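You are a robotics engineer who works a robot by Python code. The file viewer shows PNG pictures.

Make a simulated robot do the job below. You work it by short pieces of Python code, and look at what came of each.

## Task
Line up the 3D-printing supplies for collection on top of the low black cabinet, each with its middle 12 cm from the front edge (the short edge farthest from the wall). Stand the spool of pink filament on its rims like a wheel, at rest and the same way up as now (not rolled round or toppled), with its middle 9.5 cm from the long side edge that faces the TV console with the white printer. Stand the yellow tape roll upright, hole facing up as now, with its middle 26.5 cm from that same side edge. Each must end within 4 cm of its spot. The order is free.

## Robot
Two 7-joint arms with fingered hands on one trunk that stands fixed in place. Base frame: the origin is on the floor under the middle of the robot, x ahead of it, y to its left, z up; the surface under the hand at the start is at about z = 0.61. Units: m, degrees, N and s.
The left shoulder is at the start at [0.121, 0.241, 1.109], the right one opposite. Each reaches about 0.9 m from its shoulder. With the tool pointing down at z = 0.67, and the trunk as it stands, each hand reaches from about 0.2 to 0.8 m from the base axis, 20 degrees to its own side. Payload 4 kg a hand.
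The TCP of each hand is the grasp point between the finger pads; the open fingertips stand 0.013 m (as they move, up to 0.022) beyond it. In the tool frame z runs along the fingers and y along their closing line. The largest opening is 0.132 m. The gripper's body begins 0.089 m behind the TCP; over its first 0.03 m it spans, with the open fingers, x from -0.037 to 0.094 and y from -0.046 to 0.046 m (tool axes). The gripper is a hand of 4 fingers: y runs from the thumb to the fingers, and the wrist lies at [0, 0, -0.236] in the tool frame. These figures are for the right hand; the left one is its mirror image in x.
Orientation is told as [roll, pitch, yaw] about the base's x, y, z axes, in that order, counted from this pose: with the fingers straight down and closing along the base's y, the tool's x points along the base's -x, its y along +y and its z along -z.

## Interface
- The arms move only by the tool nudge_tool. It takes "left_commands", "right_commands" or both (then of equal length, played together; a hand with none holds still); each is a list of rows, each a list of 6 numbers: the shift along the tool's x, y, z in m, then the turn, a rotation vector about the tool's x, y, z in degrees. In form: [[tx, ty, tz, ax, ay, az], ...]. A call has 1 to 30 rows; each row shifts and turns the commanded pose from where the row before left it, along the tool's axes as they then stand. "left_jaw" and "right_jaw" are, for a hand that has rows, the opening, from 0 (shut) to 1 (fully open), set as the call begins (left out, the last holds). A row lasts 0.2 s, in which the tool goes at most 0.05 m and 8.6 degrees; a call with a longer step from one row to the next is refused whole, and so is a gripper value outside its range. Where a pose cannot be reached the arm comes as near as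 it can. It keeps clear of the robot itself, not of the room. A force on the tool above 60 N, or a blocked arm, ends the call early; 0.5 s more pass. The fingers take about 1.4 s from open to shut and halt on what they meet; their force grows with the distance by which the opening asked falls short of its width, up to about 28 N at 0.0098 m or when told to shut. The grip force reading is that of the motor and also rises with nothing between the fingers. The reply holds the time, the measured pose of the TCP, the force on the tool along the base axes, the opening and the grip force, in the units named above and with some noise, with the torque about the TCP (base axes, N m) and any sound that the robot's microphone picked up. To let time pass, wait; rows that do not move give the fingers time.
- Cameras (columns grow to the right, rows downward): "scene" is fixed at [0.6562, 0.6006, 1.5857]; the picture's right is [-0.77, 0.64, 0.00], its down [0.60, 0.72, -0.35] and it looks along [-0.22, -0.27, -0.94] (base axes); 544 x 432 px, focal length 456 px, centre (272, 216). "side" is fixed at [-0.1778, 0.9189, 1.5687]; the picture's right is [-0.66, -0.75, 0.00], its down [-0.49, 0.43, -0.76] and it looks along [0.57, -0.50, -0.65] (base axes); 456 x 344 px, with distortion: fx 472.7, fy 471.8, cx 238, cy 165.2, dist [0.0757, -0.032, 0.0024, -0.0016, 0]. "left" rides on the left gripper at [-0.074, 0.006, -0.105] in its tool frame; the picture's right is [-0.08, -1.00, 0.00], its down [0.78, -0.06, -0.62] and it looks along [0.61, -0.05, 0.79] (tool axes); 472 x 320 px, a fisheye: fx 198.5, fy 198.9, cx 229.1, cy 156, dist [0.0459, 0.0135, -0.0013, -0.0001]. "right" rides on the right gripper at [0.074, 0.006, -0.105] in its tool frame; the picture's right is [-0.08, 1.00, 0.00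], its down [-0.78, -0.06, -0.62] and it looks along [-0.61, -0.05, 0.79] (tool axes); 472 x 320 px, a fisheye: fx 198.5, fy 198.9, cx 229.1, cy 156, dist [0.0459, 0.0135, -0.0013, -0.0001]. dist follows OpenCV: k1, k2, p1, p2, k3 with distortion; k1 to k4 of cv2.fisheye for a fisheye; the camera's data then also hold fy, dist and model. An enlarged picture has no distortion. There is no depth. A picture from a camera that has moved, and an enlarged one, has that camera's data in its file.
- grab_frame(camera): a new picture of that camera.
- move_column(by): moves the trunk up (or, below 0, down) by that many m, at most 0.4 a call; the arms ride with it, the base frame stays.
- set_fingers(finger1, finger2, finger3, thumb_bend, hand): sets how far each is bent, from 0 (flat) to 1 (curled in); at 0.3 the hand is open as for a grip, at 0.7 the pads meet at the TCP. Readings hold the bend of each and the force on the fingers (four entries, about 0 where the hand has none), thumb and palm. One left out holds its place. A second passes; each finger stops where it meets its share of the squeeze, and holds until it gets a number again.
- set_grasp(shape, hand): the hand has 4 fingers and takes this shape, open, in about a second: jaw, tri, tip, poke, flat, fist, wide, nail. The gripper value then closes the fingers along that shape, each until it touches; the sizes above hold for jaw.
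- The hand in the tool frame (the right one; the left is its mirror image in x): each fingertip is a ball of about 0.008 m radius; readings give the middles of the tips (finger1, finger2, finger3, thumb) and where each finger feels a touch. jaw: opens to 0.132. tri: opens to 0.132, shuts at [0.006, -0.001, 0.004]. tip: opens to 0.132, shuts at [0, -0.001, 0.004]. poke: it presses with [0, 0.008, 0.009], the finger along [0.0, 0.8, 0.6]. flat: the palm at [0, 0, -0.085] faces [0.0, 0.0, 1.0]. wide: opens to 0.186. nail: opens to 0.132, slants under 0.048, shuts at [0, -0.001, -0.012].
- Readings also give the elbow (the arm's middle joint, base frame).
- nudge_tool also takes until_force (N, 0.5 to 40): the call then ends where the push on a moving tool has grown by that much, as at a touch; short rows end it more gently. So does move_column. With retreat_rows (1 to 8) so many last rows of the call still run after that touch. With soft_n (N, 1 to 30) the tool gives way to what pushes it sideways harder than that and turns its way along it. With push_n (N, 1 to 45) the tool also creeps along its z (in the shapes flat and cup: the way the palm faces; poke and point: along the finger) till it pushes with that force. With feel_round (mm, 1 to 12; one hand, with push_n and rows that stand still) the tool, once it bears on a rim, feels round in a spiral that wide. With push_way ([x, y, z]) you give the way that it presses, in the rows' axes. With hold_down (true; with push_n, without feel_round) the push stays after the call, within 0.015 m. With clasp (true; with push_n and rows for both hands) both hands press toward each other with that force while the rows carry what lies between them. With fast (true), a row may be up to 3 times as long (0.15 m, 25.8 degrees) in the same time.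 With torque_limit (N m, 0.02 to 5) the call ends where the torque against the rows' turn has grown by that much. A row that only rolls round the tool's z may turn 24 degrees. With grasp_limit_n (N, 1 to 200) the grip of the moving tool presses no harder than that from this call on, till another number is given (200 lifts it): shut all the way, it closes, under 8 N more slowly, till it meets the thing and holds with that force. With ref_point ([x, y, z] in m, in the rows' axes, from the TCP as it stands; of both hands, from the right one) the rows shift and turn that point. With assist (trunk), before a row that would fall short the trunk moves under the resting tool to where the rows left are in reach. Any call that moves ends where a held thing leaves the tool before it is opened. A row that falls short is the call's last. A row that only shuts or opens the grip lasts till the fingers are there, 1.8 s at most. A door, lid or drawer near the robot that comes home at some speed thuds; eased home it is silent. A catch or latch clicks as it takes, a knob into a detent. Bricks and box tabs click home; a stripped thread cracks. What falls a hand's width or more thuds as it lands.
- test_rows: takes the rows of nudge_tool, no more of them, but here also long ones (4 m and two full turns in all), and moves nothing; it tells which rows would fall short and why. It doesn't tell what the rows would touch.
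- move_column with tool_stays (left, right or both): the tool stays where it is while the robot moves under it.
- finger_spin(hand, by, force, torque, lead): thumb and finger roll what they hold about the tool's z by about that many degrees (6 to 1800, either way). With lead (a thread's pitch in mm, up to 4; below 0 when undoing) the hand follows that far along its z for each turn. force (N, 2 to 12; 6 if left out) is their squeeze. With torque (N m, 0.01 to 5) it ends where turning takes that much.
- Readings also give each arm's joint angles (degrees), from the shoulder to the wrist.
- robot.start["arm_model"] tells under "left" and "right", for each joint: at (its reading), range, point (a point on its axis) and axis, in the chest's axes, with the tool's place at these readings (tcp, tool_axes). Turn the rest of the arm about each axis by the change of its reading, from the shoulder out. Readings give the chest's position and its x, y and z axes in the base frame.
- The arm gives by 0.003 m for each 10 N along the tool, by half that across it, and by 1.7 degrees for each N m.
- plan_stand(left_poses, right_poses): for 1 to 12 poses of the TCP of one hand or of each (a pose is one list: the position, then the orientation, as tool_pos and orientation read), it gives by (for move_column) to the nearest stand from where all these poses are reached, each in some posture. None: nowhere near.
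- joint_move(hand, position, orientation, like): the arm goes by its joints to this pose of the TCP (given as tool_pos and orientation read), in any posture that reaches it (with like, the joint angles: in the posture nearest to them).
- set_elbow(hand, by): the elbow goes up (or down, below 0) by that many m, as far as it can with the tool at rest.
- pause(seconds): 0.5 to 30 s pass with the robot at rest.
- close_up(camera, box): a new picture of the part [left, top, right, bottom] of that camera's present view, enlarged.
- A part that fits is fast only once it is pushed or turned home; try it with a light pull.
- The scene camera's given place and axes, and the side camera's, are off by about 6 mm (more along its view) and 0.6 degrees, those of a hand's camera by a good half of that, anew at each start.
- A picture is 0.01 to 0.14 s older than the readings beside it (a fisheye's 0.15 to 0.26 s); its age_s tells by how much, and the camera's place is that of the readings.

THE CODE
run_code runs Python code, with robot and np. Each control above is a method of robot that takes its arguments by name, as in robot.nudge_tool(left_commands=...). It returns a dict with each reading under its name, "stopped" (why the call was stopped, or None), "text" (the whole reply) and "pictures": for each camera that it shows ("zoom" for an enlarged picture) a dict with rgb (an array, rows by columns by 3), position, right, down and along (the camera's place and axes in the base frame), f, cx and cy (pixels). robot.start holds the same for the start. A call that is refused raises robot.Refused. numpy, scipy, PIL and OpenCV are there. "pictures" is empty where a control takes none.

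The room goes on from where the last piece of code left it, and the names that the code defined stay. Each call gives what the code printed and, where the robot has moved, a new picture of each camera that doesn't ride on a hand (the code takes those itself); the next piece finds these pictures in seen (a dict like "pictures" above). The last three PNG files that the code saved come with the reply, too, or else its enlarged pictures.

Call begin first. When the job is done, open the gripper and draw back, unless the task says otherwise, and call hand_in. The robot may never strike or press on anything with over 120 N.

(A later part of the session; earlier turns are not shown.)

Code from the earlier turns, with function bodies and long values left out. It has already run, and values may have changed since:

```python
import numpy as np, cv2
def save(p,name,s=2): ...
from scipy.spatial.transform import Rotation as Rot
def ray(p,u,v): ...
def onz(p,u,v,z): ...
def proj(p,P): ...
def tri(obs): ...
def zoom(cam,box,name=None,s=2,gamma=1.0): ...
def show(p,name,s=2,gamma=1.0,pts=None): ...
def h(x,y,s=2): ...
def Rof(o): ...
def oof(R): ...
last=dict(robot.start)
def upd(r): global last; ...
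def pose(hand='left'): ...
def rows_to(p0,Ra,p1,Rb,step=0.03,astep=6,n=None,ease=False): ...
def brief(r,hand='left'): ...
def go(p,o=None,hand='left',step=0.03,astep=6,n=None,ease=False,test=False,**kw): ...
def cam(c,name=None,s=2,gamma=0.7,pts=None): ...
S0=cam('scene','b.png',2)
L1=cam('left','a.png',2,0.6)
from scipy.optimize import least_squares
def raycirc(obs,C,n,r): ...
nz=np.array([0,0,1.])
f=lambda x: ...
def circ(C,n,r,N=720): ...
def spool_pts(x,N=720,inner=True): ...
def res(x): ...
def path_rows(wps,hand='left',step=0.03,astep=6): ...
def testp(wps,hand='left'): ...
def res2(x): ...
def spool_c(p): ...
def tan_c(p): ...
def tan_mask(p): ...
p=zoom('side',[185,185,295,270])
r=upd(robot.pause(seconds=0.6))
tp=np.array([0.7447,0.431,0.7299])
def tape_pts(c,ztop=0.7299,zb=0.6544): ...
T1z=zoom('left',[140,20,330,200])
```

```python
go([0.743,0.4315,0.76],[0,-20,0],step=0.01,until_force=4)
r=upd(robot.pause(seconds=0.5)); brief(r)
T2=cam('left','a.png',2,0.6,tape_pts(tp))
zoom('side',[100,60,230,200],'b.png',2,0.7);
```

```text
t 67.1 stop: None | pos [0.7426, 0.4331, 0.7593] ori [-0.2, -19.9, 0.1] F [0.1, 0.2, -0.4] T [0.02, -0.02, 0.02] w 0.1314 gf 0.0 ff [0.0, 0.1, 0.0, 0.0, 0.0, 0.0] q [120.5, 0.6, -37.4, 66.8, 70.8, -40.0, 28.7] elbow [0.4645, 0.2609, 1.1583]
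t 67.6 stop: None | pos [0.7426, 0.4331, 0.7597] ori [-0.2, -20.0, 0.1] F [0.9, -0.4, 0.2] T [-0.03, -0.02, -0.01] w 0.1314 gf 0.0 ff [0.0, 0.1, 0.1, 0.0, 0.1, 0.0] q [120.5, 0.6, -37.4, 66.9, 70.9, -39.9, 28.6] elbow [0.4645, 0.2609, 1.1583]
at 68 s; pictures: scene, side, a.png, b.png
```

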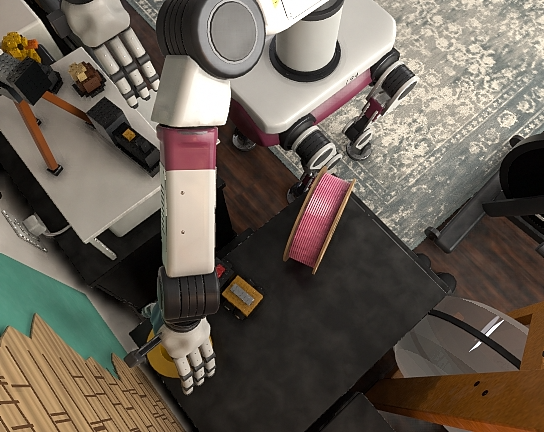

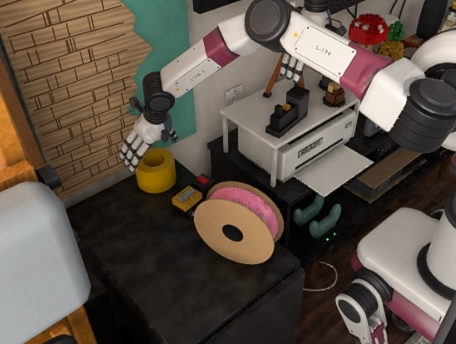

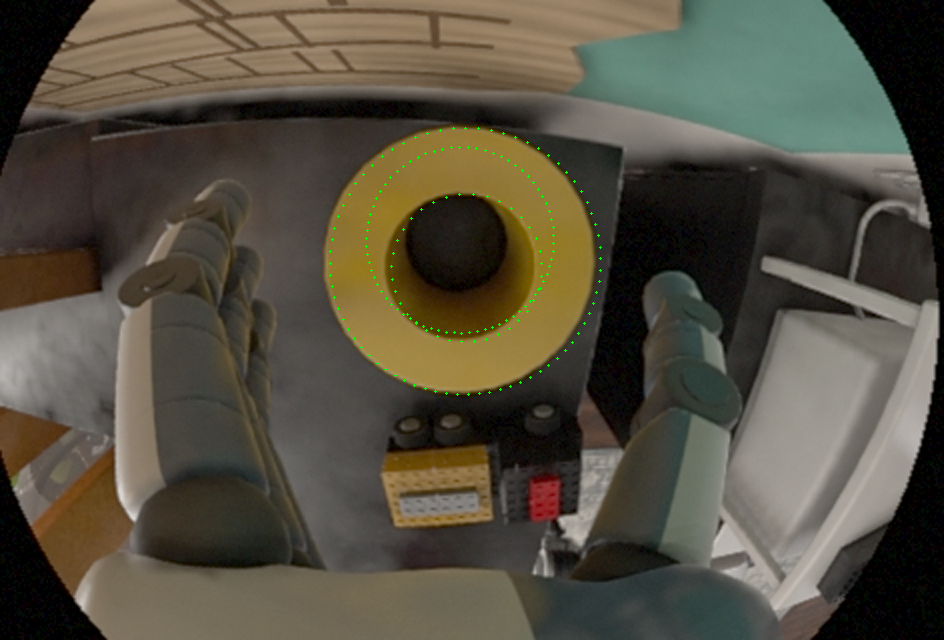

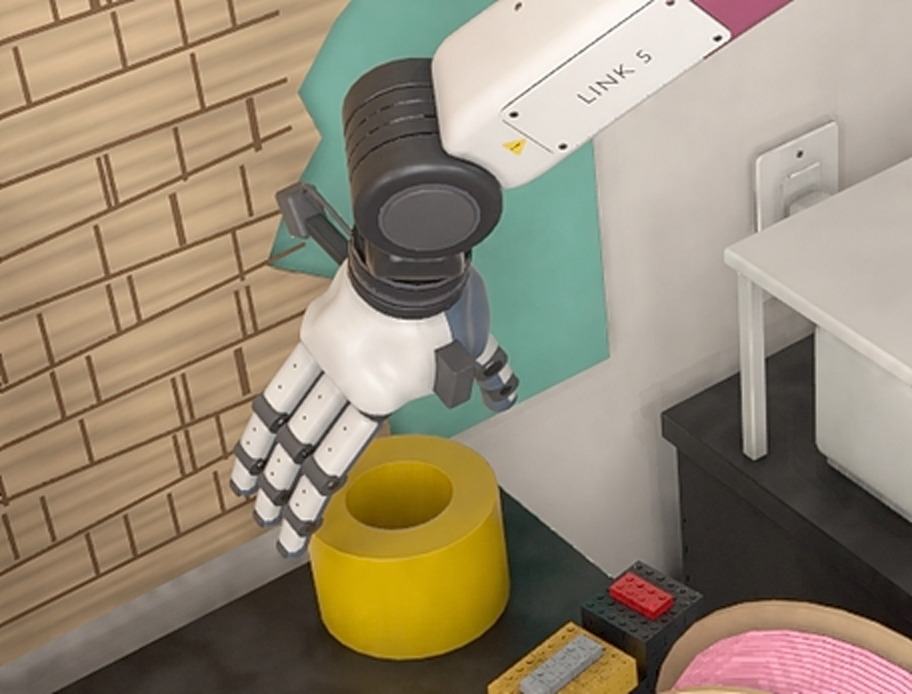

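```python
go([0.7435,0.4328,0.702],[0,-20,0],step=0.006,until_force=3)
r=upd(robot.pause(seconds=0.5)); brief(r)
T3=cam('left','a.png',2,0.6,tape_pts(tp))
zoom('side',[100,80,230,220],'b.png',2,0.7);
```

```text
t 70.6 stop: None | pos [0.7436, 0.4329, 0.7017] ori [0.6, -19.9, -0.2] F [0.3, 0.2, 0.7] T [-0.01, 0.02, 0.0] w 0.1314 gf 0.1 ff [0.0, 0.0, 0.0, 0.1, 0.2, 0.1] q [113.5, 2.5, -34.6, 61.4, 71.6, -35.7, 28.6] elbow [0.4677, 0.274, 1.1193]
t 71.1 stop: None | pos [0.7436, 0.4329, 0.7017] ori [0.6, -19.9, -0.2] F [-0.4, -0.9, -0.3] T [-0.03, 0.01, 0.03] w 0.1314 gf 0.0 ff [0.1, 0.1, 0.1, 0.0, 0.2, 0.0] q [113.5, 2.5, -34.6, 61.4, 71.7, -35.7, 28.6] elbow [0.4677, 0.274, 1.1193]
at 71 s; pictures: scene, side, a.png, b.png
```

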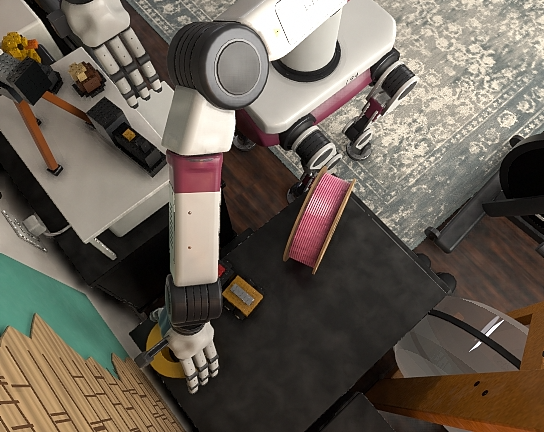

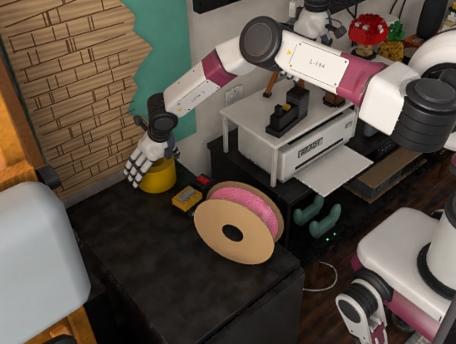

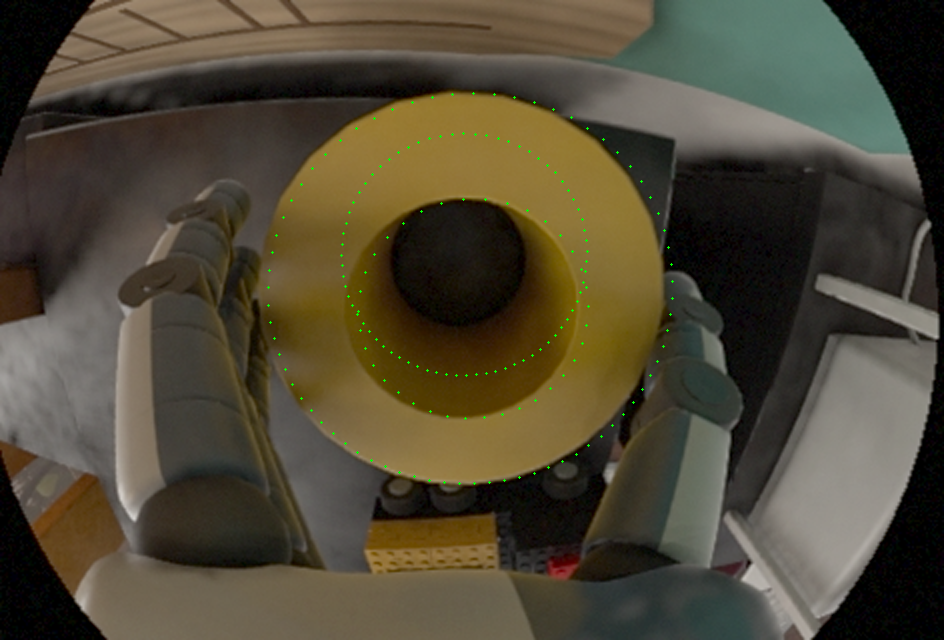

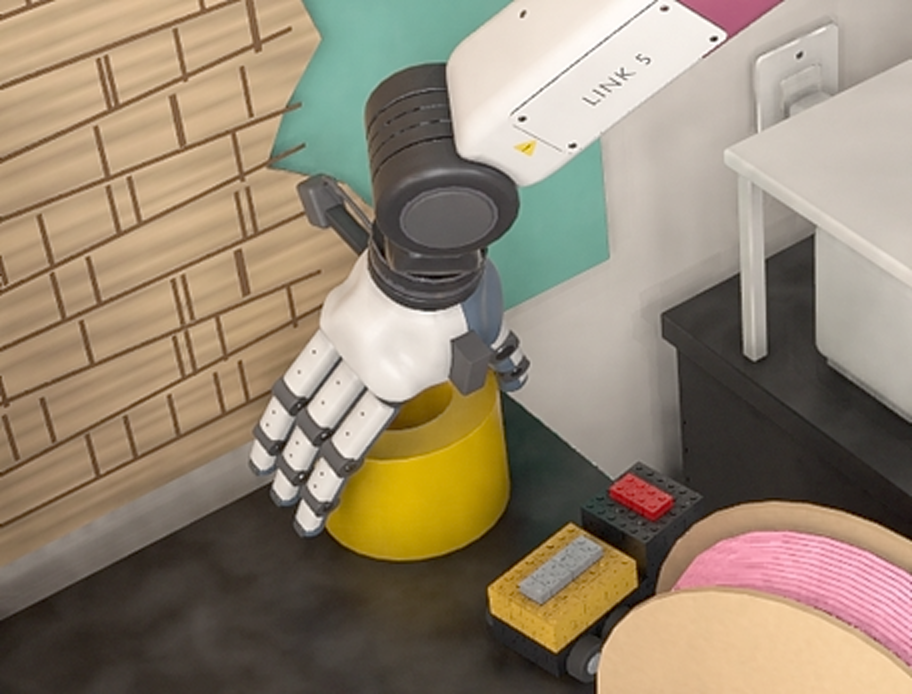

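```python
r=upd(robot.nudge_tool(left_commands=[[0]*6]*8,left_jaw=0,grasp_limit_n=4)); brief(r); print(r['left_fingertips'])
r=upd(robot.nudge_tool(left_commands=[[0]*6]*5,left_jaw=0,grasp_limit_n=16)); brief(r); print(r['left_fingertips'],r['left_mean force'])
T4=cam('left','a.png',2,0.6,tape_pts(tp))
zoom('side',[100,80,230,220],'b.png',2,0.7);
```

```text
t 73.9 stop: None | pos [0.7437, 0.4331, 0.7017] ori [0.9, -19.9, -0.2] F [-0.4, 0.9, 0.5] T [0.12, -0.01, 0.02] w 0.1029 gf 4.1 ff [2.4, 1.8, 1.7, 0.1, 5.8, 0.0] q [113.5, 2.4, -34.7, 61.4, 71.7, -35.6, 28.6] elbow [0.4677, 0.274, 1.1193]
    left_touch: [[-0.0211, 0.0492, 0.0048], [-0.0013, 0.0543, 0.0068], [0.0206, 0.0509, 0.0058], [-0.0013, -0.0551, -0.0235]]
[[-0.0224, 0.0553, 0.0049], [0.0, 0.0597, 0.0051], [0.0229, 0.0579, 0.0047], [-0.0002, -0.0644, 0.0041]]
t 75.0 stop: None | pos [0.7437, 0.433, 0.7016] ori [0.9, -19.9, -0.2] F [-0.2, -0.4, -0.7] T [0.1, 0.01, 0.02] w 0.0999 gf 15.7 ff [7.4, 6.1, 5.7, 0.1, 19.2, 0.0] q [113.5, 2.3, -34.7, 61.4, 71.6, -35.6, 28.6] elbow [0.4677, 0.274, 1.1193]
    left_touch: [[-0.0216, 0.0472, 0.0049], [-0.0006, 0.0527, 0.0048], [0.0199, 0.0505, 0.0054], [-0.0002, -0.0559, -0.0185]]
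[[-0.0231, 0.0544, 0.0046], [-0.0001, 0.0592, 0.0053], [0.0224, 0.0562, 0.0051], [0.001, -0.0628, 0.0042]] [-0.18, -0.03, 0.17]
at 75 s; pictures: scene, side, a.png, b.png
```

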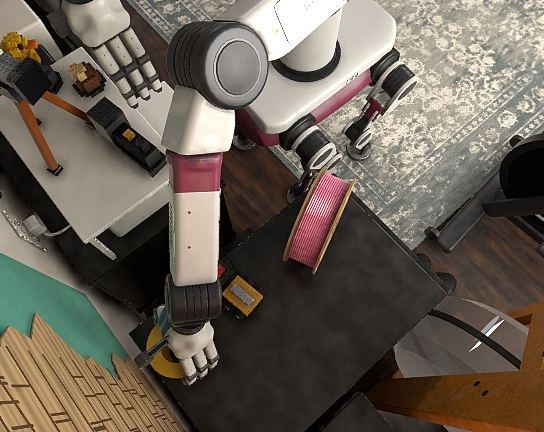

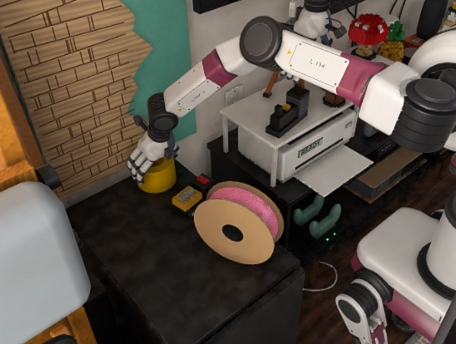

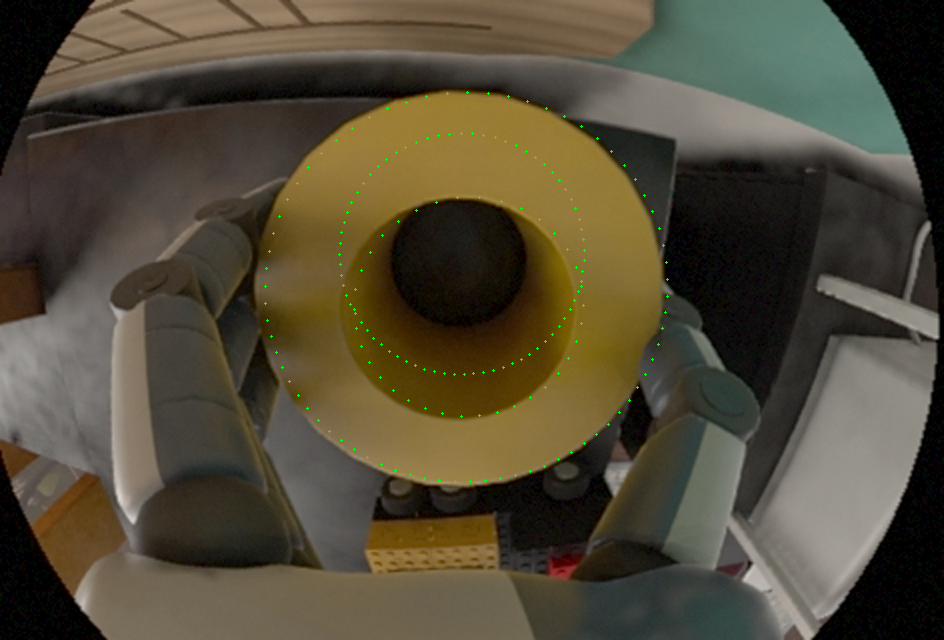

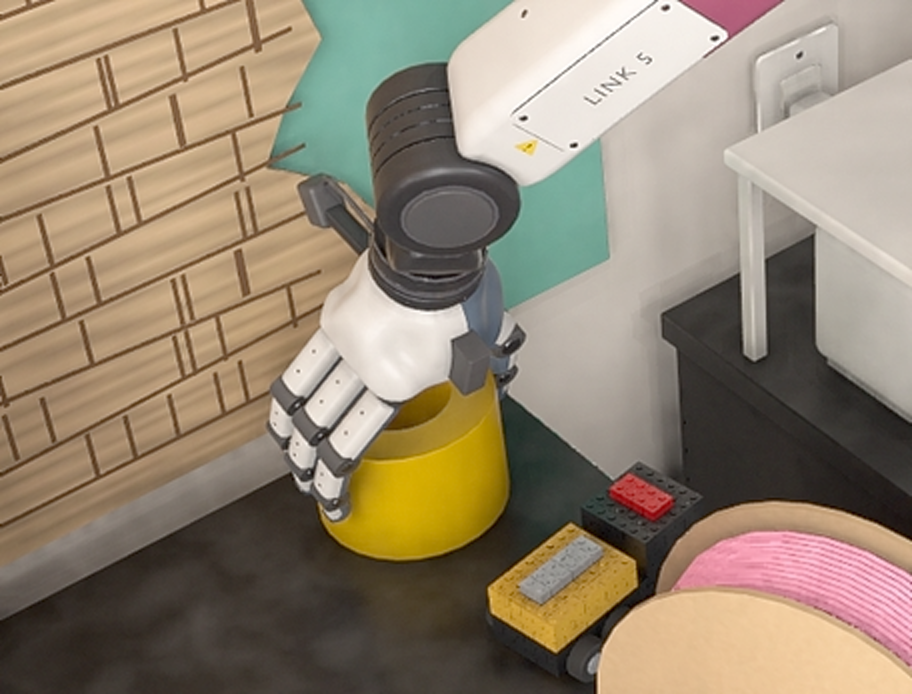

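```python
pt,Rt=pose(); ot=list(last['left_orientation'])
go(pt+[-0.002,0,0.03],ot,n=10)
r=upd(robot.pause(seconds=0.8)); brief(r)
T5=cam('left','a.png',2,0.6)
zoom('side',[100,80,230,220],'b.png',2,0.7);
```

```text
t 77.3 stop: None | pos [0.7426, 0.4331, 0.7305] ori [0.6, -19.8, -0.3] F [-0.1, 0.2, -1.9] T [0.0, -0.01, -0.01] w 0.0971 gf 15.7 ff [6.0, 5.3, 5.7, 0.0, 16.1, 0.0] q [117.7, 1.6, -35.1, 65.2, 70.5, -36.7, 28.3] elbow [0.4651, 0.2699, 1.1431]
    left_touch: [[-0.0206, 0.0471, 0.0052], [-0.0007, 0.0517, 0.0053], [0.0207, 0.0491, 0.0059], [0.0002, -0.0564, 0.004]]
t 78.1 stop: None | pos [0.7425, 0.433, 0.7301] ori [0.6, -19.8, -0.3] F [0.2, 0.2, -1.8] T [0.01, 0.01, 0.03] w 0.0971 gf 16.0 ff [6.1, 5.3, 5.7, 0.0, 16.1, 0.0] q [117.7, 1.6, -35.1, 65.2, 70.5, -36.7, 28.4] elbow [0.4662, 0.2686, 1.1414]
    left_touch: [[-0.0203, 0.0474, 0.0051], [0.0001, 0.0521, 0.0053], [0.021, 0.0486, 0.0063], [0.0, -0.0554, 0.0039]]
at 78 s; pictures: scene, side, a.png, b.png
```

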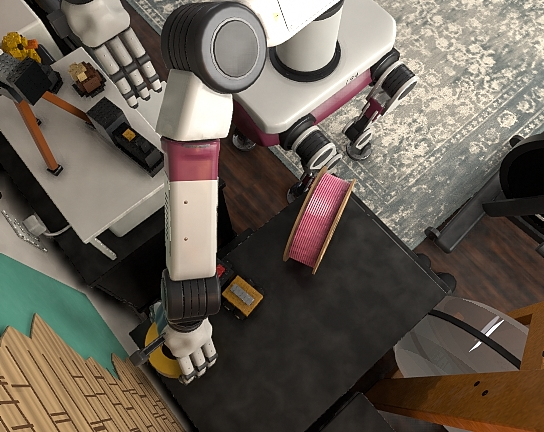

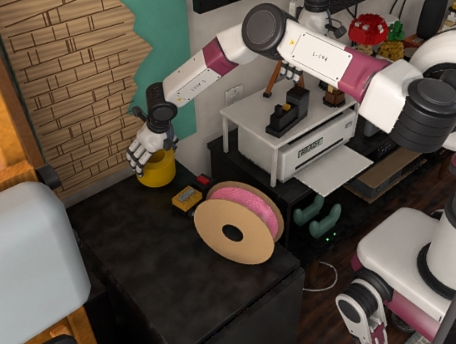

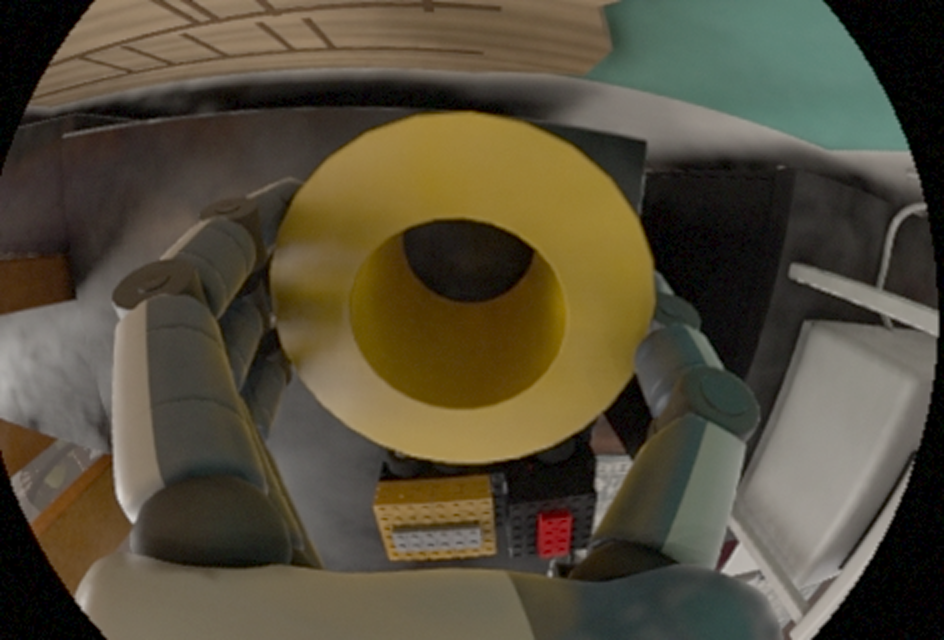

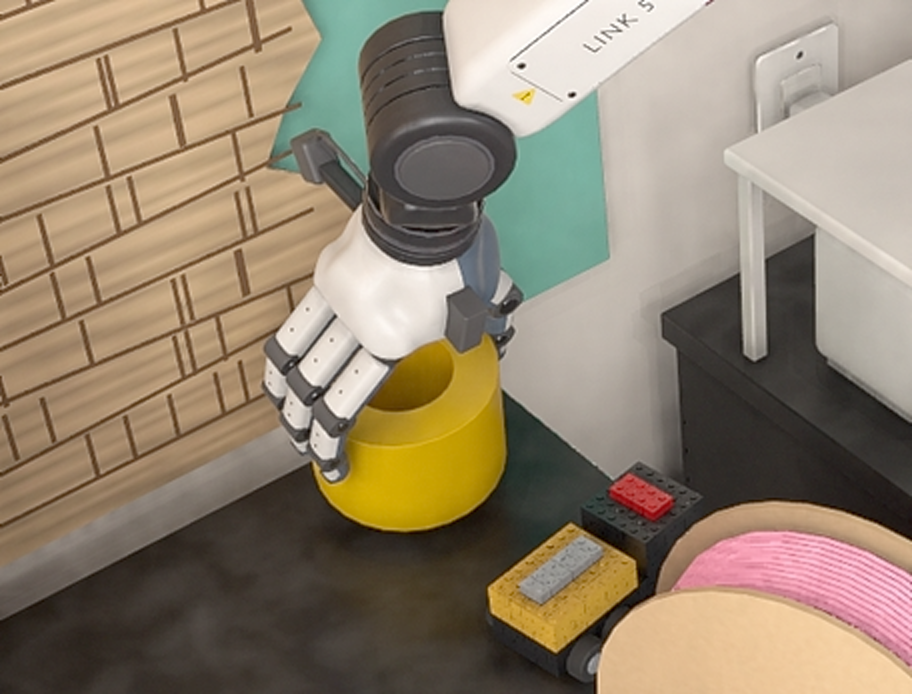

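```python
def nvec(a,b): 
    v=np.array([np.tan(np.radians(a)),np.tan(np.radians(b)),1.]); return v/np.linalg.norm(v)
o5=[(T5,*h(*q)) for q in [(272,280),(300,187),(365,132),(460,112),(550,135),(620,190),(654,280),(635,370),(560,440),(465,462),(370,438),(300,370)]]
i5=[(T5,*h(*q)) for q in [(350,312),(460,218),(566,312),(465,408),(385,243),(537,250),(382,378)]]
b5=[(T5,*h(*q)) for q in [(404,240),(420,280),(470,302),(515,286),(533,258)]]
def f5(x):
    C=x[:3]; n=nvec(x[3],x[4]); return np.array(raycirc(o5,C,n,0.0548)+raycirc(i5,C,n,0.0297)+raycirc(b5,C-n*0.0765,n,0.0297))*1000
s=least_squares(f5,[0.745,0.432,0.755,0,0]); print(s.x,np.round(s.fun,1))
n5=nvec(*s.x[3:]); print('mid',s.x[:3]-n5*0.038,'lowest',circ(s.x[:3]-n5*0.0765,n5,0.055)[:,2].min())
def yel(p):
    a=p['rgb'].astype(int); m=(a[...,0]>a[...,2]+25)&(a[...,1]>a[...,2]+20)&(a[...,2]<0.45*a[...,0])
    m[228:]=0
    n,lab,st,ce=cv2.connectedComponentsWithStats(m.astype(np.uint8)); i=1+np.argmax(st[1:,4]); return ce[i].round(2),st[i]
print(yel(T5))
for i in range(3):
    r=upd(robot.pause(seconds=1)); print(yel(cam('left','a.png',2,0.6)), r['left_grip_width'],r['left_ft_force'])
```

```text
[ 0.7379  0.434   0.752  -9.2191  4.3492] [-0.3  0.5  0.4 -0.  -0.3  0.2  0.   0.3 -0.2  0.   0.2 -1.2  0.5 -0.2
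  0.1 -0.  -0.4  0.   0.4  0.2  0.3 -0.1  0.1 -0.1]
mid [0.744  0.4312 0.7146] lowest 0.6725826337210447
(array([234.97, 140.82]), array([  136,    55,   192,   173, 21129], dtype=int32))
(array([234.89, 140.99]), array([  136,    55,   192,   173, 21279], dtype=int32)) 0.0971 [0.4, -0.5, -2.3]
(array([234.63, 141.32]), array([  135,    55,   193,   173, 21728], dtype=int32)) 0.0971 [-1.0, 0.6, -1.4]
(array([235.37, 139.78]), array([  136,    56,   192,   172, 20239], dtype=int32)) 0.0971 [-0.1, 0.0, -1.9]
at 81 s; pictures: scene, side, a.png
```

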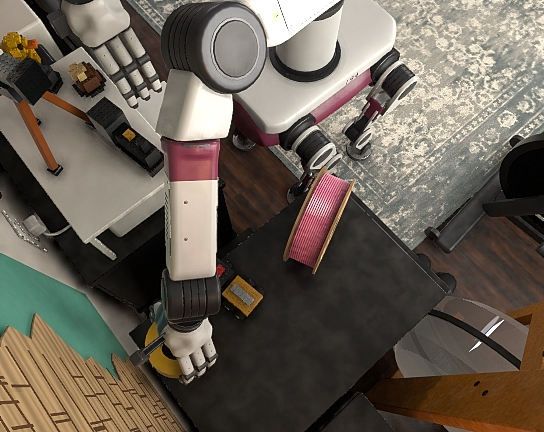

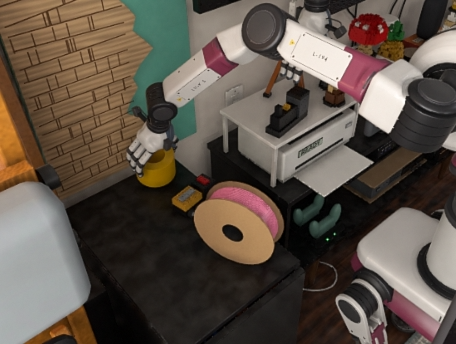

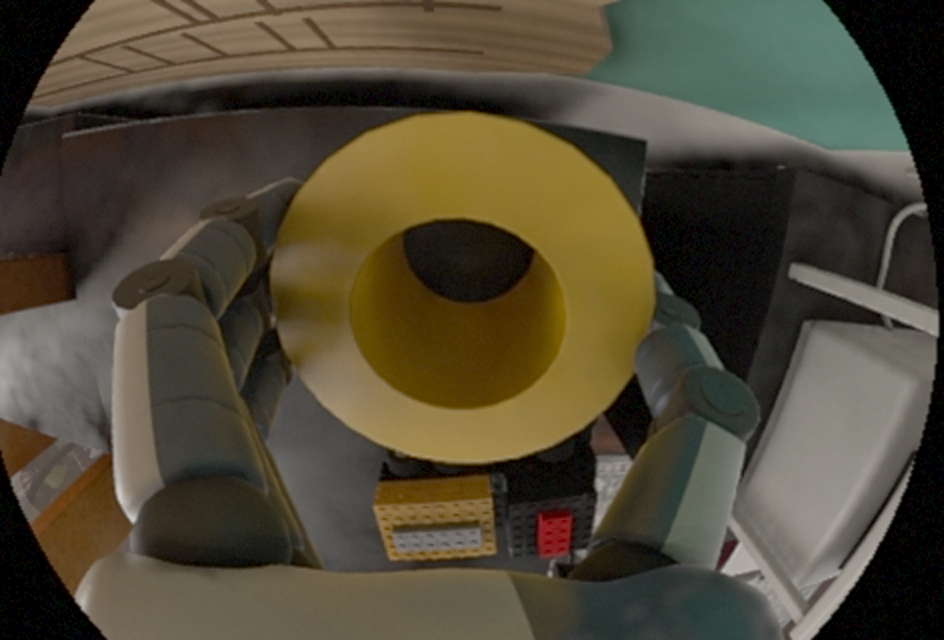

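```python
p5,R5=pose()
mid_t=R5.T@(s.x[:3]-n5*0.038-p5); n_t=R5.T@n5
ax=np.cross(n5,nz); Q=Rot.from_rotvec(ax/np.linalg.norm(ax)*np.arccos(n5@nz)).as_matrix()
Rl=Q@R5; ol=list(oof(Rl)); print(ol,mid_t,Rl@mid_t)
testp([([0.735,0.48,0.745],None),([0.69,0.56,0.745],None),([0.60,0.58,0.745],ol),([0.54,0.612,0.74],None),([0.392,0.612,0.735],None),([0.392,0.60,0.70],None),([0.392,0.60,0.9],None)])
go([0.735,0.48,0.745],None,step=0.008)
go([0.69,0.56,0.745],None,step=0.012)
go([0.60,0.58,0.745],ol,step=0.012)
r=upd(robot.pause(seconds=0.6))
T6=cam('left','a.png',2,0.6); print(yel(T6))
```

```text
[np.float64(4.934435796172954), np.float64(-10.53661577705034), np.float64(-1.3383496460090702)] [ 0.0038 -0.002   0.015 ] [-0.001  -0.0007 -0.0155]
every row is in reach
left fingertips at the last pose, as now bent (base frame): [[0.416, 0.653, 0.904], [0.393, 0.66, 0.9], [0.371, 0.657, 0.894], [0.391, 0.539, 0.891]]
t 83.0 stop: None | pos [0.733, 0.48, 0.7447] ori [0.6, -19.8, -0.2] F [-0.8, -0.3, -2.6] T [0.01, 0.01, -0.01] w 0.0971 gf 15.9 ff [6.0, 5.3, 5.7, 0.0, 15.9, 0.0] q [117.6, 6.3, -37.6, 62.4, 69.8, -40.5, 26.3] elbow [0.4636, 0.2986, 1.146]
    left_touch: [[-0.0212, 0.047, 0.0055], [-0.0006, 0.0528, 0.0052], [0.0217, 0.0492, 0.006], [-0.0002, -0.0558, 0.0039]]
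t 85.0 stop: None | pos [0.6905, 0.5586, 0.7457] ori [0.5, -19.8, -0.3] F [0.2, -0.5, -2.1] T [0.02, 0.05, 0.02] w 0.0971 gf 16.4 ff [6.1, 5.4, 5.7, 0.1, 16.0, 0.0] q [118.4, 15.6, -38.3, 62.3, 70.1, -42.7, 17.0] elbow [0.4442, 0.3553, 1.1473]
    left_touch: [[-0.0206, 0.0474, 0.0053], [0.0002, 0.0522, 0.0057], [0.0204, 0.0491, 0.0054], [0.0002, -0.0562, 0.0045]]
t 87.1 stop: None | pos [0.6014, 0.5801, 0.7471] ori [4.9, -10.7, -1.3] F [-0.1, -0.3, -2.0] T [0.01, 0.0, 0.03] w 0.0971 gf 15.8 ff [5.9, 5.4, 5.6, 0.0, 16.1, 0.1] q [123.0, 13.4, -42.3, 77.2, 66.5, -40.1, 11.1] elbow [0.4441, 0.3404, 1.1792]
    left_touch: [[-0.0206, 0.047, 0.0056], [0.0, 0.0522, 0.0054], [0.0207, 0.0489, 0.0064], [-0.0002, -0.0561, 0.004]]
(array([233.04, 139.79]), array([  135,    55,   193,   173, 20866], dtype=int32))
at 88 s; pictures: scene, side, a.png
```

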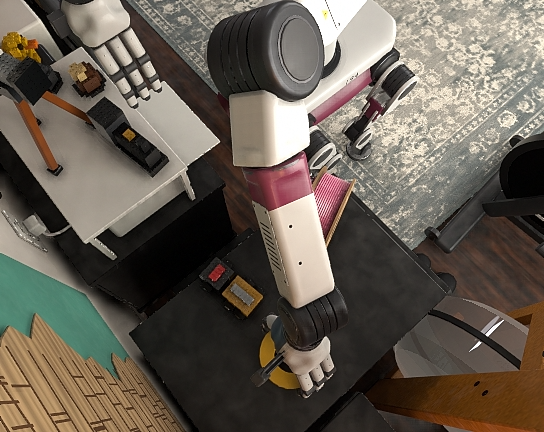

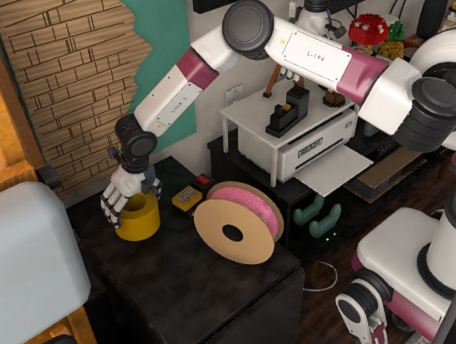

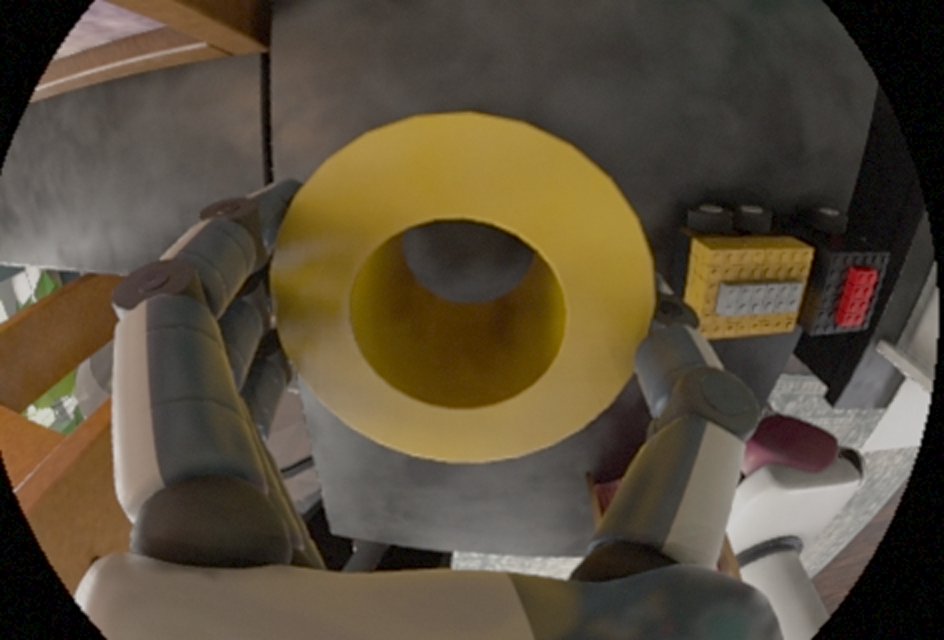

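```python
go([0.55,0.617,0.74],ol,step=0.012)
go([0.393,0.615,0.735],ol,step=0.012,until_force=4)
r=upd(robot.pause(seconds=0.6)); brief(r)
T7=cam('left','a.png',2,0.6); print(yel(T7))
zoom('side',[110,150,320,330],'b.png',2,0.7);
```

```text
t 89.4 stop: None | pos [0.548, 0.6181, 0.7382] ori [4.8, -10.5, -1.3] F [0.2, 0.1, -2.4] T [0.03, -0.02, 0.01] w 0.0971 gf 16.0 ff [6.0, 5.2, 5.6, 0.0, 16.0, 0.0] q [125.8, 20.1, -42.1, 81.7, 68.3, -37.7, 0.3] elbow [0.4282, 0.379, 1.1866]
    left_touch: [[-0.0214, 0.0475, 0.0052], [0.0, 0.0528, 0.005], [0.0208, 0.0495, 0.0059], [0.0, -0.0561, 0.0033]]
t 96.2 stop: None | pos [0.3928, 0.6144, 0.7349] ori [4.9, -10.6, -1.3] F [-0.7, -0.3, -2.2] T [-0.01, 0.0, 0.03] w 0.0971 gf 16.0 ff [5.9, 5.3, 5.6, 0.0, 16.1, 0.0] q [144.5, 34.8, -43.9, 106.9, 80.9, -22.7, -39.0] elbow [0.3527, 0.4566, 1.2529]
    left_touch: [[-0.0209, 0.0475, 0.0047], [-0.0001, 0.0526, 0.005], [0.0209, 0.0494, 0.0061], [-0.0006, -0.0567, 0.0038]]
t 96.8 stop: None | pos [0.3929, 0.6146, 0.7352] ori [4.9, -10.6, -1.3] F [-0.3, -0.6, -1.6] T [0.01, -0.01, 0.03] w 0.0971 gf 16.3 ff [6.0, 5.3, 5.6, 0.0, 16.1, 0.0] q [144.5, 34.8, -44.0, 106.9, 80.9, -22.8, -38.9] elbow [0.3518, 0.4543, 1.2519]
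    left_touch: [[-0.021, 0.0471, 0.0048], [-0.0002, 0.0512, 0.0055], [0.0211, 0.0494, 0.0063], [-0.0003, -0.0564, 0.004]]
(array([237.77, 137.51]), array([  140,    55,   188,   173, 19388], dtype=int32))
at 97 s; pictures: scene, side, a.png, b.png
```

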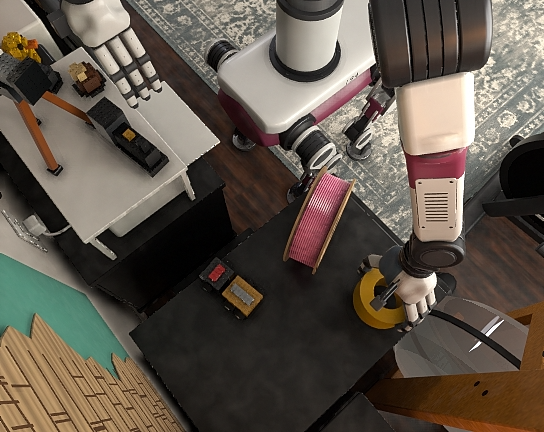

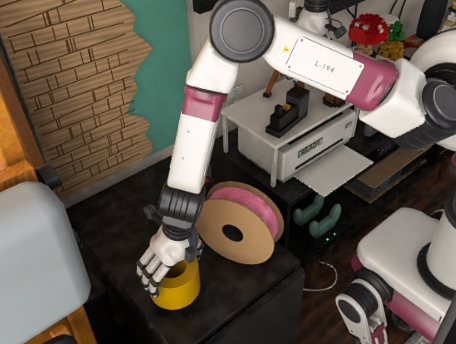

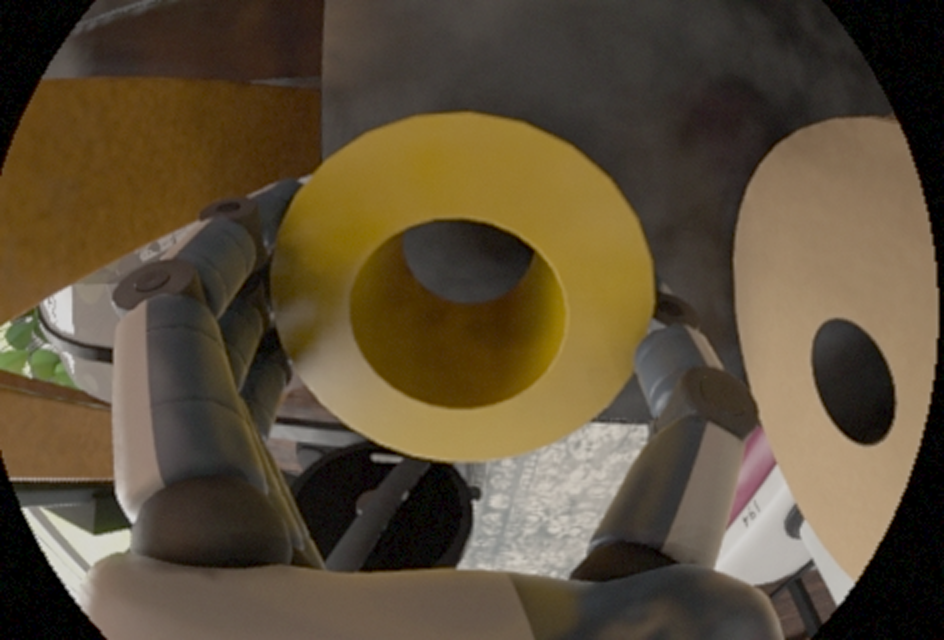

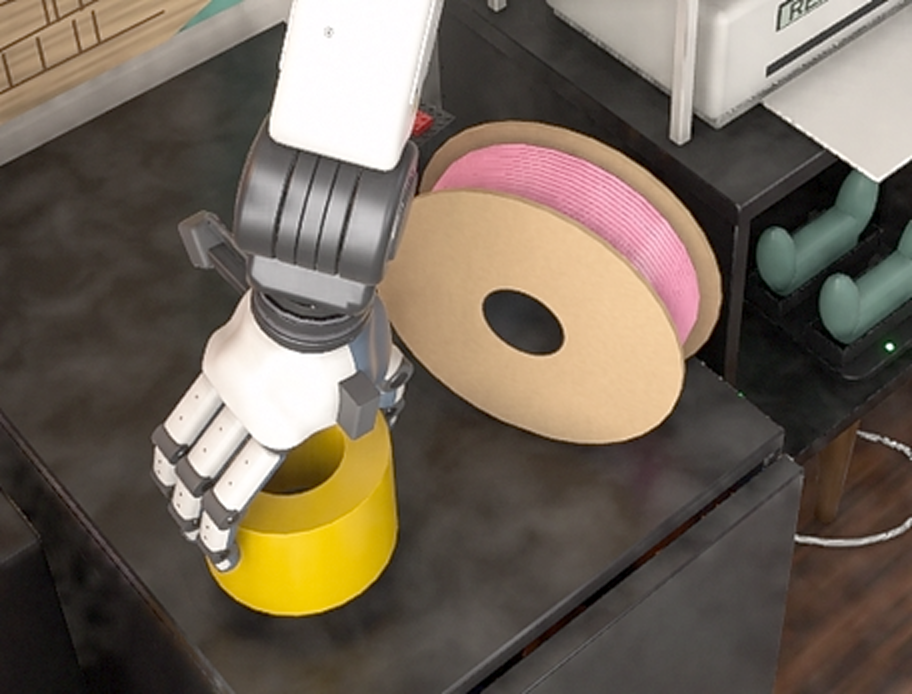

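```python
go([0.393,0.601,0.716],ol,n=8)
r=upd(robot.pause(seconds=0.6)); brief(r)
for i in range(16):
    p,R=pose(); d=R.T@np.array([0,0,-0.0008])
    r=upd(robot.nudge_tool(left_commands=[[*map(float,d),0,0,0]]*2+[[0]*6]*3))
    print(r['left_tool_pos'],r['left_mean force'],r['left_torque'],r['left_orientation'])
    if r['left_mean force'][2]>0.0: break
T8=cam('left','a.png',2,0.6)
zoom('side',[110,200,270,330],'b.png',2,0.7);
```

```text
t 98.6 stop: None | pos [0.393, 0.6043, 0.7182] ori [4.9, -10.6, -1.3] F [0.5, 0.7, -1.6] T [0.0, 0.0, 0.0] w 0.0971 gf 15.9 ff [6.0, 5.3, 5.6, 0.0, 16.0, 0.1] q [145.9, 37.1, -41.3, 108.7, 86.6, -18.9, -46.1] elbow [0.3473, 0.4634, 1.2442]
    left_touch: [[-0.0204, 0.0474, 0.0047], [0.0001, 0.0516, 0.0052], [0.0211, 0.0485, 0.0068], [-0.0004, -0.0566, 0.004]]
t 99.2 stop: None | pos [0.3932, 0.6043, 0.7179] ori [4.9, -10.6, -1.3] F [-0.5, -0.6, -2.3] T [0.02, 0.02, -0.02] w 0.0971 gf 15.9 ff [6.0, 5.3, 5.6, 0.1, 16.0, 0.1] q [145.9, 37.1, -41.3, 108.7, 86.5, -18.9, -46.1] elbow [0.3473, 0.4634, 1.2442]
    left_touch: [[-0.021, 0.0468, 0.0056], [-0.0004, 0.0528, 0.0052], [0.0201, 0.048, 0.0065], [0.0002, -0.0563, 0.0039]]
[0.3926, 0.6034, 0.7157] [-0.22, -0.03, -1.58] [0.06, 0.0, 0.0] [4.9, -10.6, -1.3]
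[0.3929, 0.6034, 0.7124] [-0.09, -0.04, -1.91] [0.01, -0.05, 0.0] [4.8, -10.6, -1.3]
[0.3941, 0.6028, 0.711] [0.22, 0.01, -1.96] [0.02, 0.01, 0.02] [4.8, -10.7, -1.3]
[0.3934, 0.6027, 0.7094] [-0.29, 0.74, -1.97] [0.01, 0.02, 0.01] [4.8, -10.7, -1.3]
[0.3936, 0.602, 0.7082] [0.18, -0.01, -1.69] [0.0, -0.02, 0.01] [4.8, -10.7, -1.3]
[0.3935, 0.6007, 0.7065] [-0.11, 0.12, -1.81] [0.0, 0.01, -0.03] [4.8, -10.6, -1.3]
[0.3936, 0.6008, 0.7063] [0.0, 0.11, -0.05] [0.03, 0.0, -0.05] [4.8, -10.6, -1.3]
[0.3936, 0.6007, 0.706] [0.22, 0.58, 4.88] [0.02, 0.01, 0.0] [4.8, -10.7, -1.3]
at 108 s; pictures: scene, side, a.png, b.png
```

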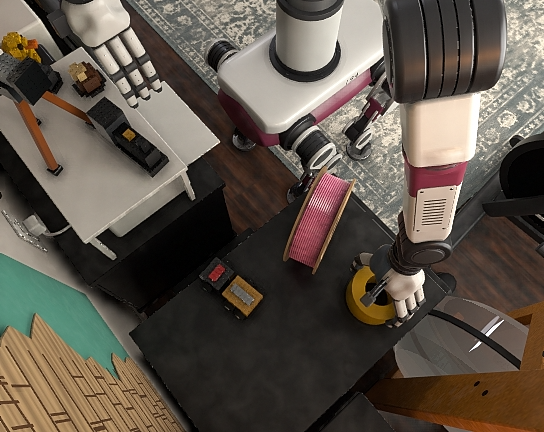

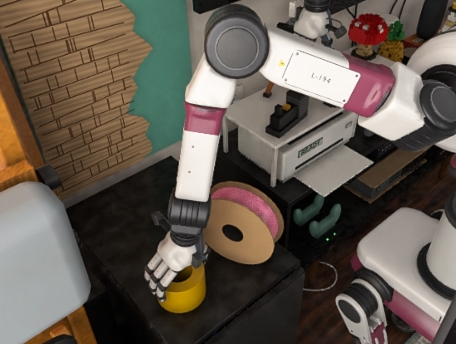

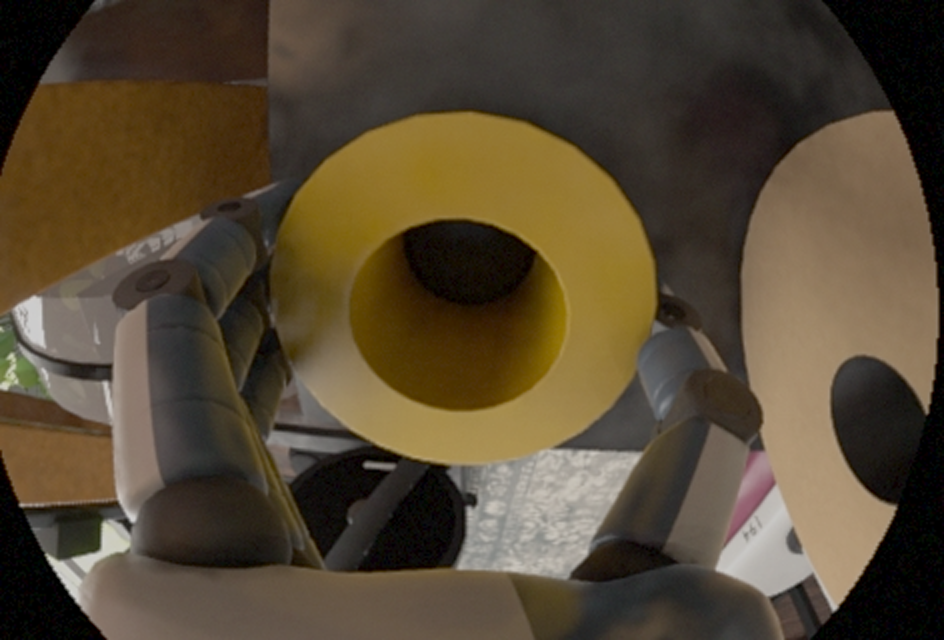

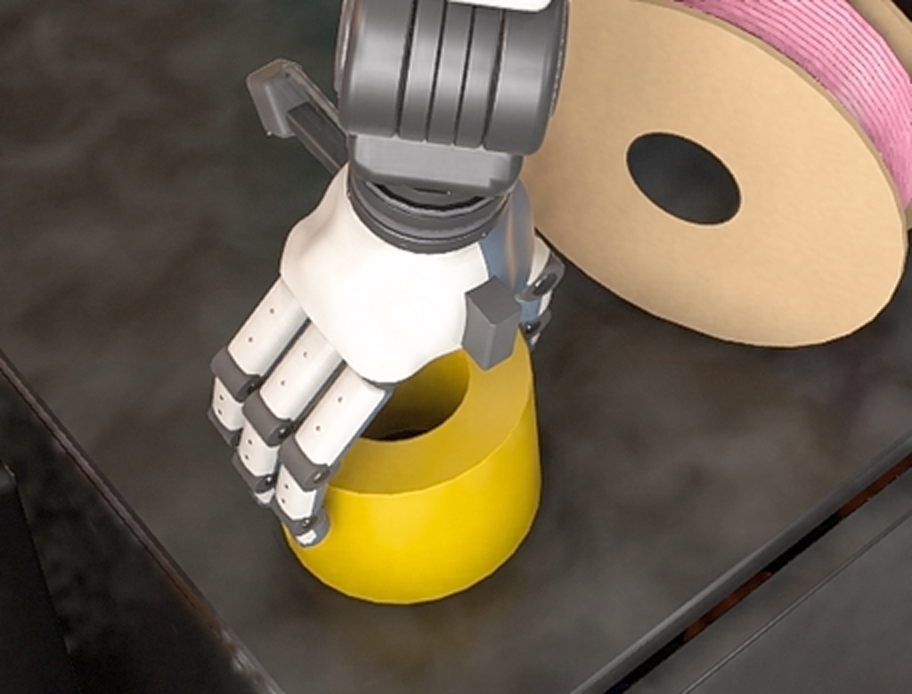

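```python
p,R=pose(); d=R.T@np.array([0,0,0.001])
r=upd(robot.nudge_tool(left_commands=[[*map(float,d),0,0,0]]+[[0]*6]*4,left_jaw=0,grasp_limit_n=5)); brief(r)
r=upd(robot.nudge_tool(left_commands=[[0]*6]*4,left_jaw=1.0)); brief(r)
T9=cam('left','a.png',2,0.6)
p,R=pose()
go([p[0],p[1],0.78],None,step=0.008,until_force=3)
T10=cam('left','b.png',2,0.6)
```

```text
t 109.1 stop: None | pos [0.3937, 0.6009, 0.706] ori [4.8, -10.7, -1.3] F [0.7, 0.9, 1.5] T [-0.05, -0.07, 0.02] w 0.0965 gf 5.5 ff [2.9, 2.2, 2.0, 0.1, 5.7, 0.0] q [145.0, 38.8, -39.5, 107.9, 88.6, -17.5, -48.7] elbow [0.3402, 0.4709, 1.2389]
    left_touch: [[-0.0213, 0.0461, 0.0052], [-0.0008, 0.0522, 0.0052], [0.0209, 0.0492, 0.0048], [-0.0003, -0.0568, 0.0033]]
t 112.0 stop: None | pos [0.3935, 0.6009, 0.7065] ori [4.8, -10.7, -1.3] F [0.0, -0.5, -0.2] T [0.0, 0.02, -0.01] w 0.1318 gf 0.1 ff [0.1, 0.1, 0.1, 0.0, 0.0, 0.1] q [145.1, 38.7, -39.6, 107.9, 88.5, -17.5, -48.5] elbow [0.347, 0.4731, 1.2375]
t 115.4 stop: None | pos [0.3935, 0.6022, 0.7786] ori [4.8, -10.7, -1.3] F [0.4, -0.3, -0.2] T [0.02, 0.0, -0.01] w 0.1318 gf 0.1 ff [0.0, 0.0, 0.1, 0.0, 0.0, 0.1] q [150.9, 28.2, -49.3, 112.5, 76.8, -25.7, -34.3] elbow [0.3534, 0.4222, 1.2858]
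at 115 s; pictures: scene, side, a.png, b.png
```

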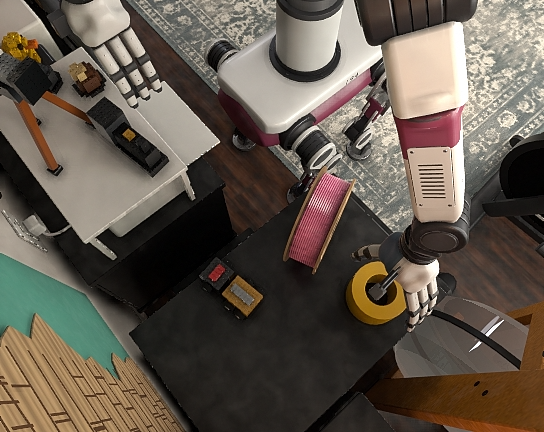

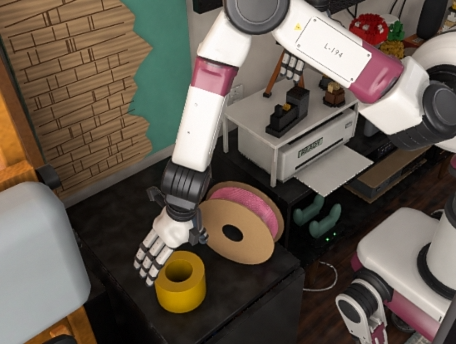

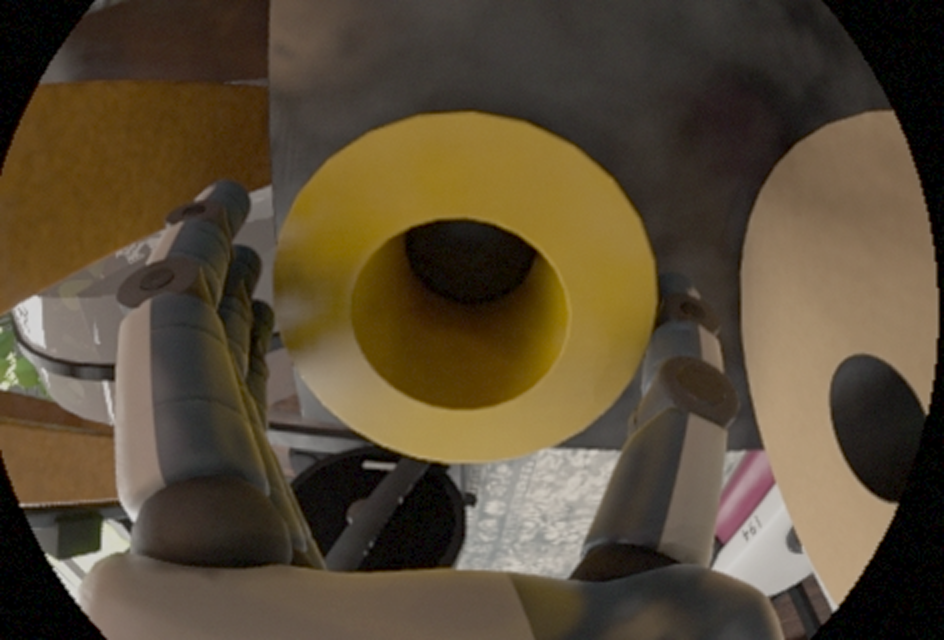

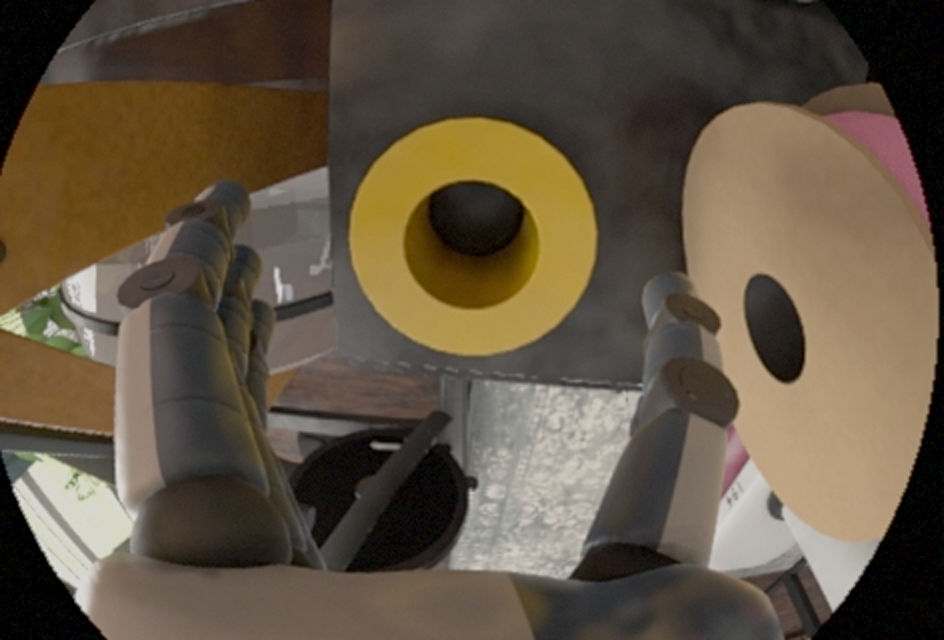

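```python
go([0.394,0.603,0.92],None,step=0.015)
go([0.45,0.52,0.97],[0,-20,0],step=0.015,astep=3)
r=upd(robot.pause(seconds=2)); 
V1=zoom('left',[130,30,350,230],'a.png',2,0.6)
V2=zoom('right',[350,0,460,100],'b.png',2,0.6)
V3=zoom('side',[50,130,334,344],'c.png',2,0.6)
```

```text
t 117.9 stop: None | pos [0.3957, 0.6021, 0.919] ori [4.8, -10.7, -1.3] F [-0.9, 0.1, 0.4] T [-0.02, 0.02, 0.0] w 0.1318 gf 0.0 ff [0.1, 0.1, 0.0, 0.0, 0.0, 0.0] q [155.6, 11.3, -64.0, 113.2, 60.7, -44.4, -15.7] elbow [0.348, 0.3343, 1.352]
t 120.1 stop: None | pos [0.4509, 0.5198, 0.9694] ori [0.2, -19.5, -0.2] F [0.3, 0.1, -0.1] T [0.02, 0.02, 0.0] w 0.1318 gf 0.0 ff [0.0, 0.0, 0.0, 0.0, 0.1, 0.1] q [155.7, -3.6, -65.6, 120.1, 71.9, -57.6, -14.9] elbow [0.3573, 0.2475, 1.3594]
at 122 s; pictures: scene, side, a.png, b.png, c.png
```

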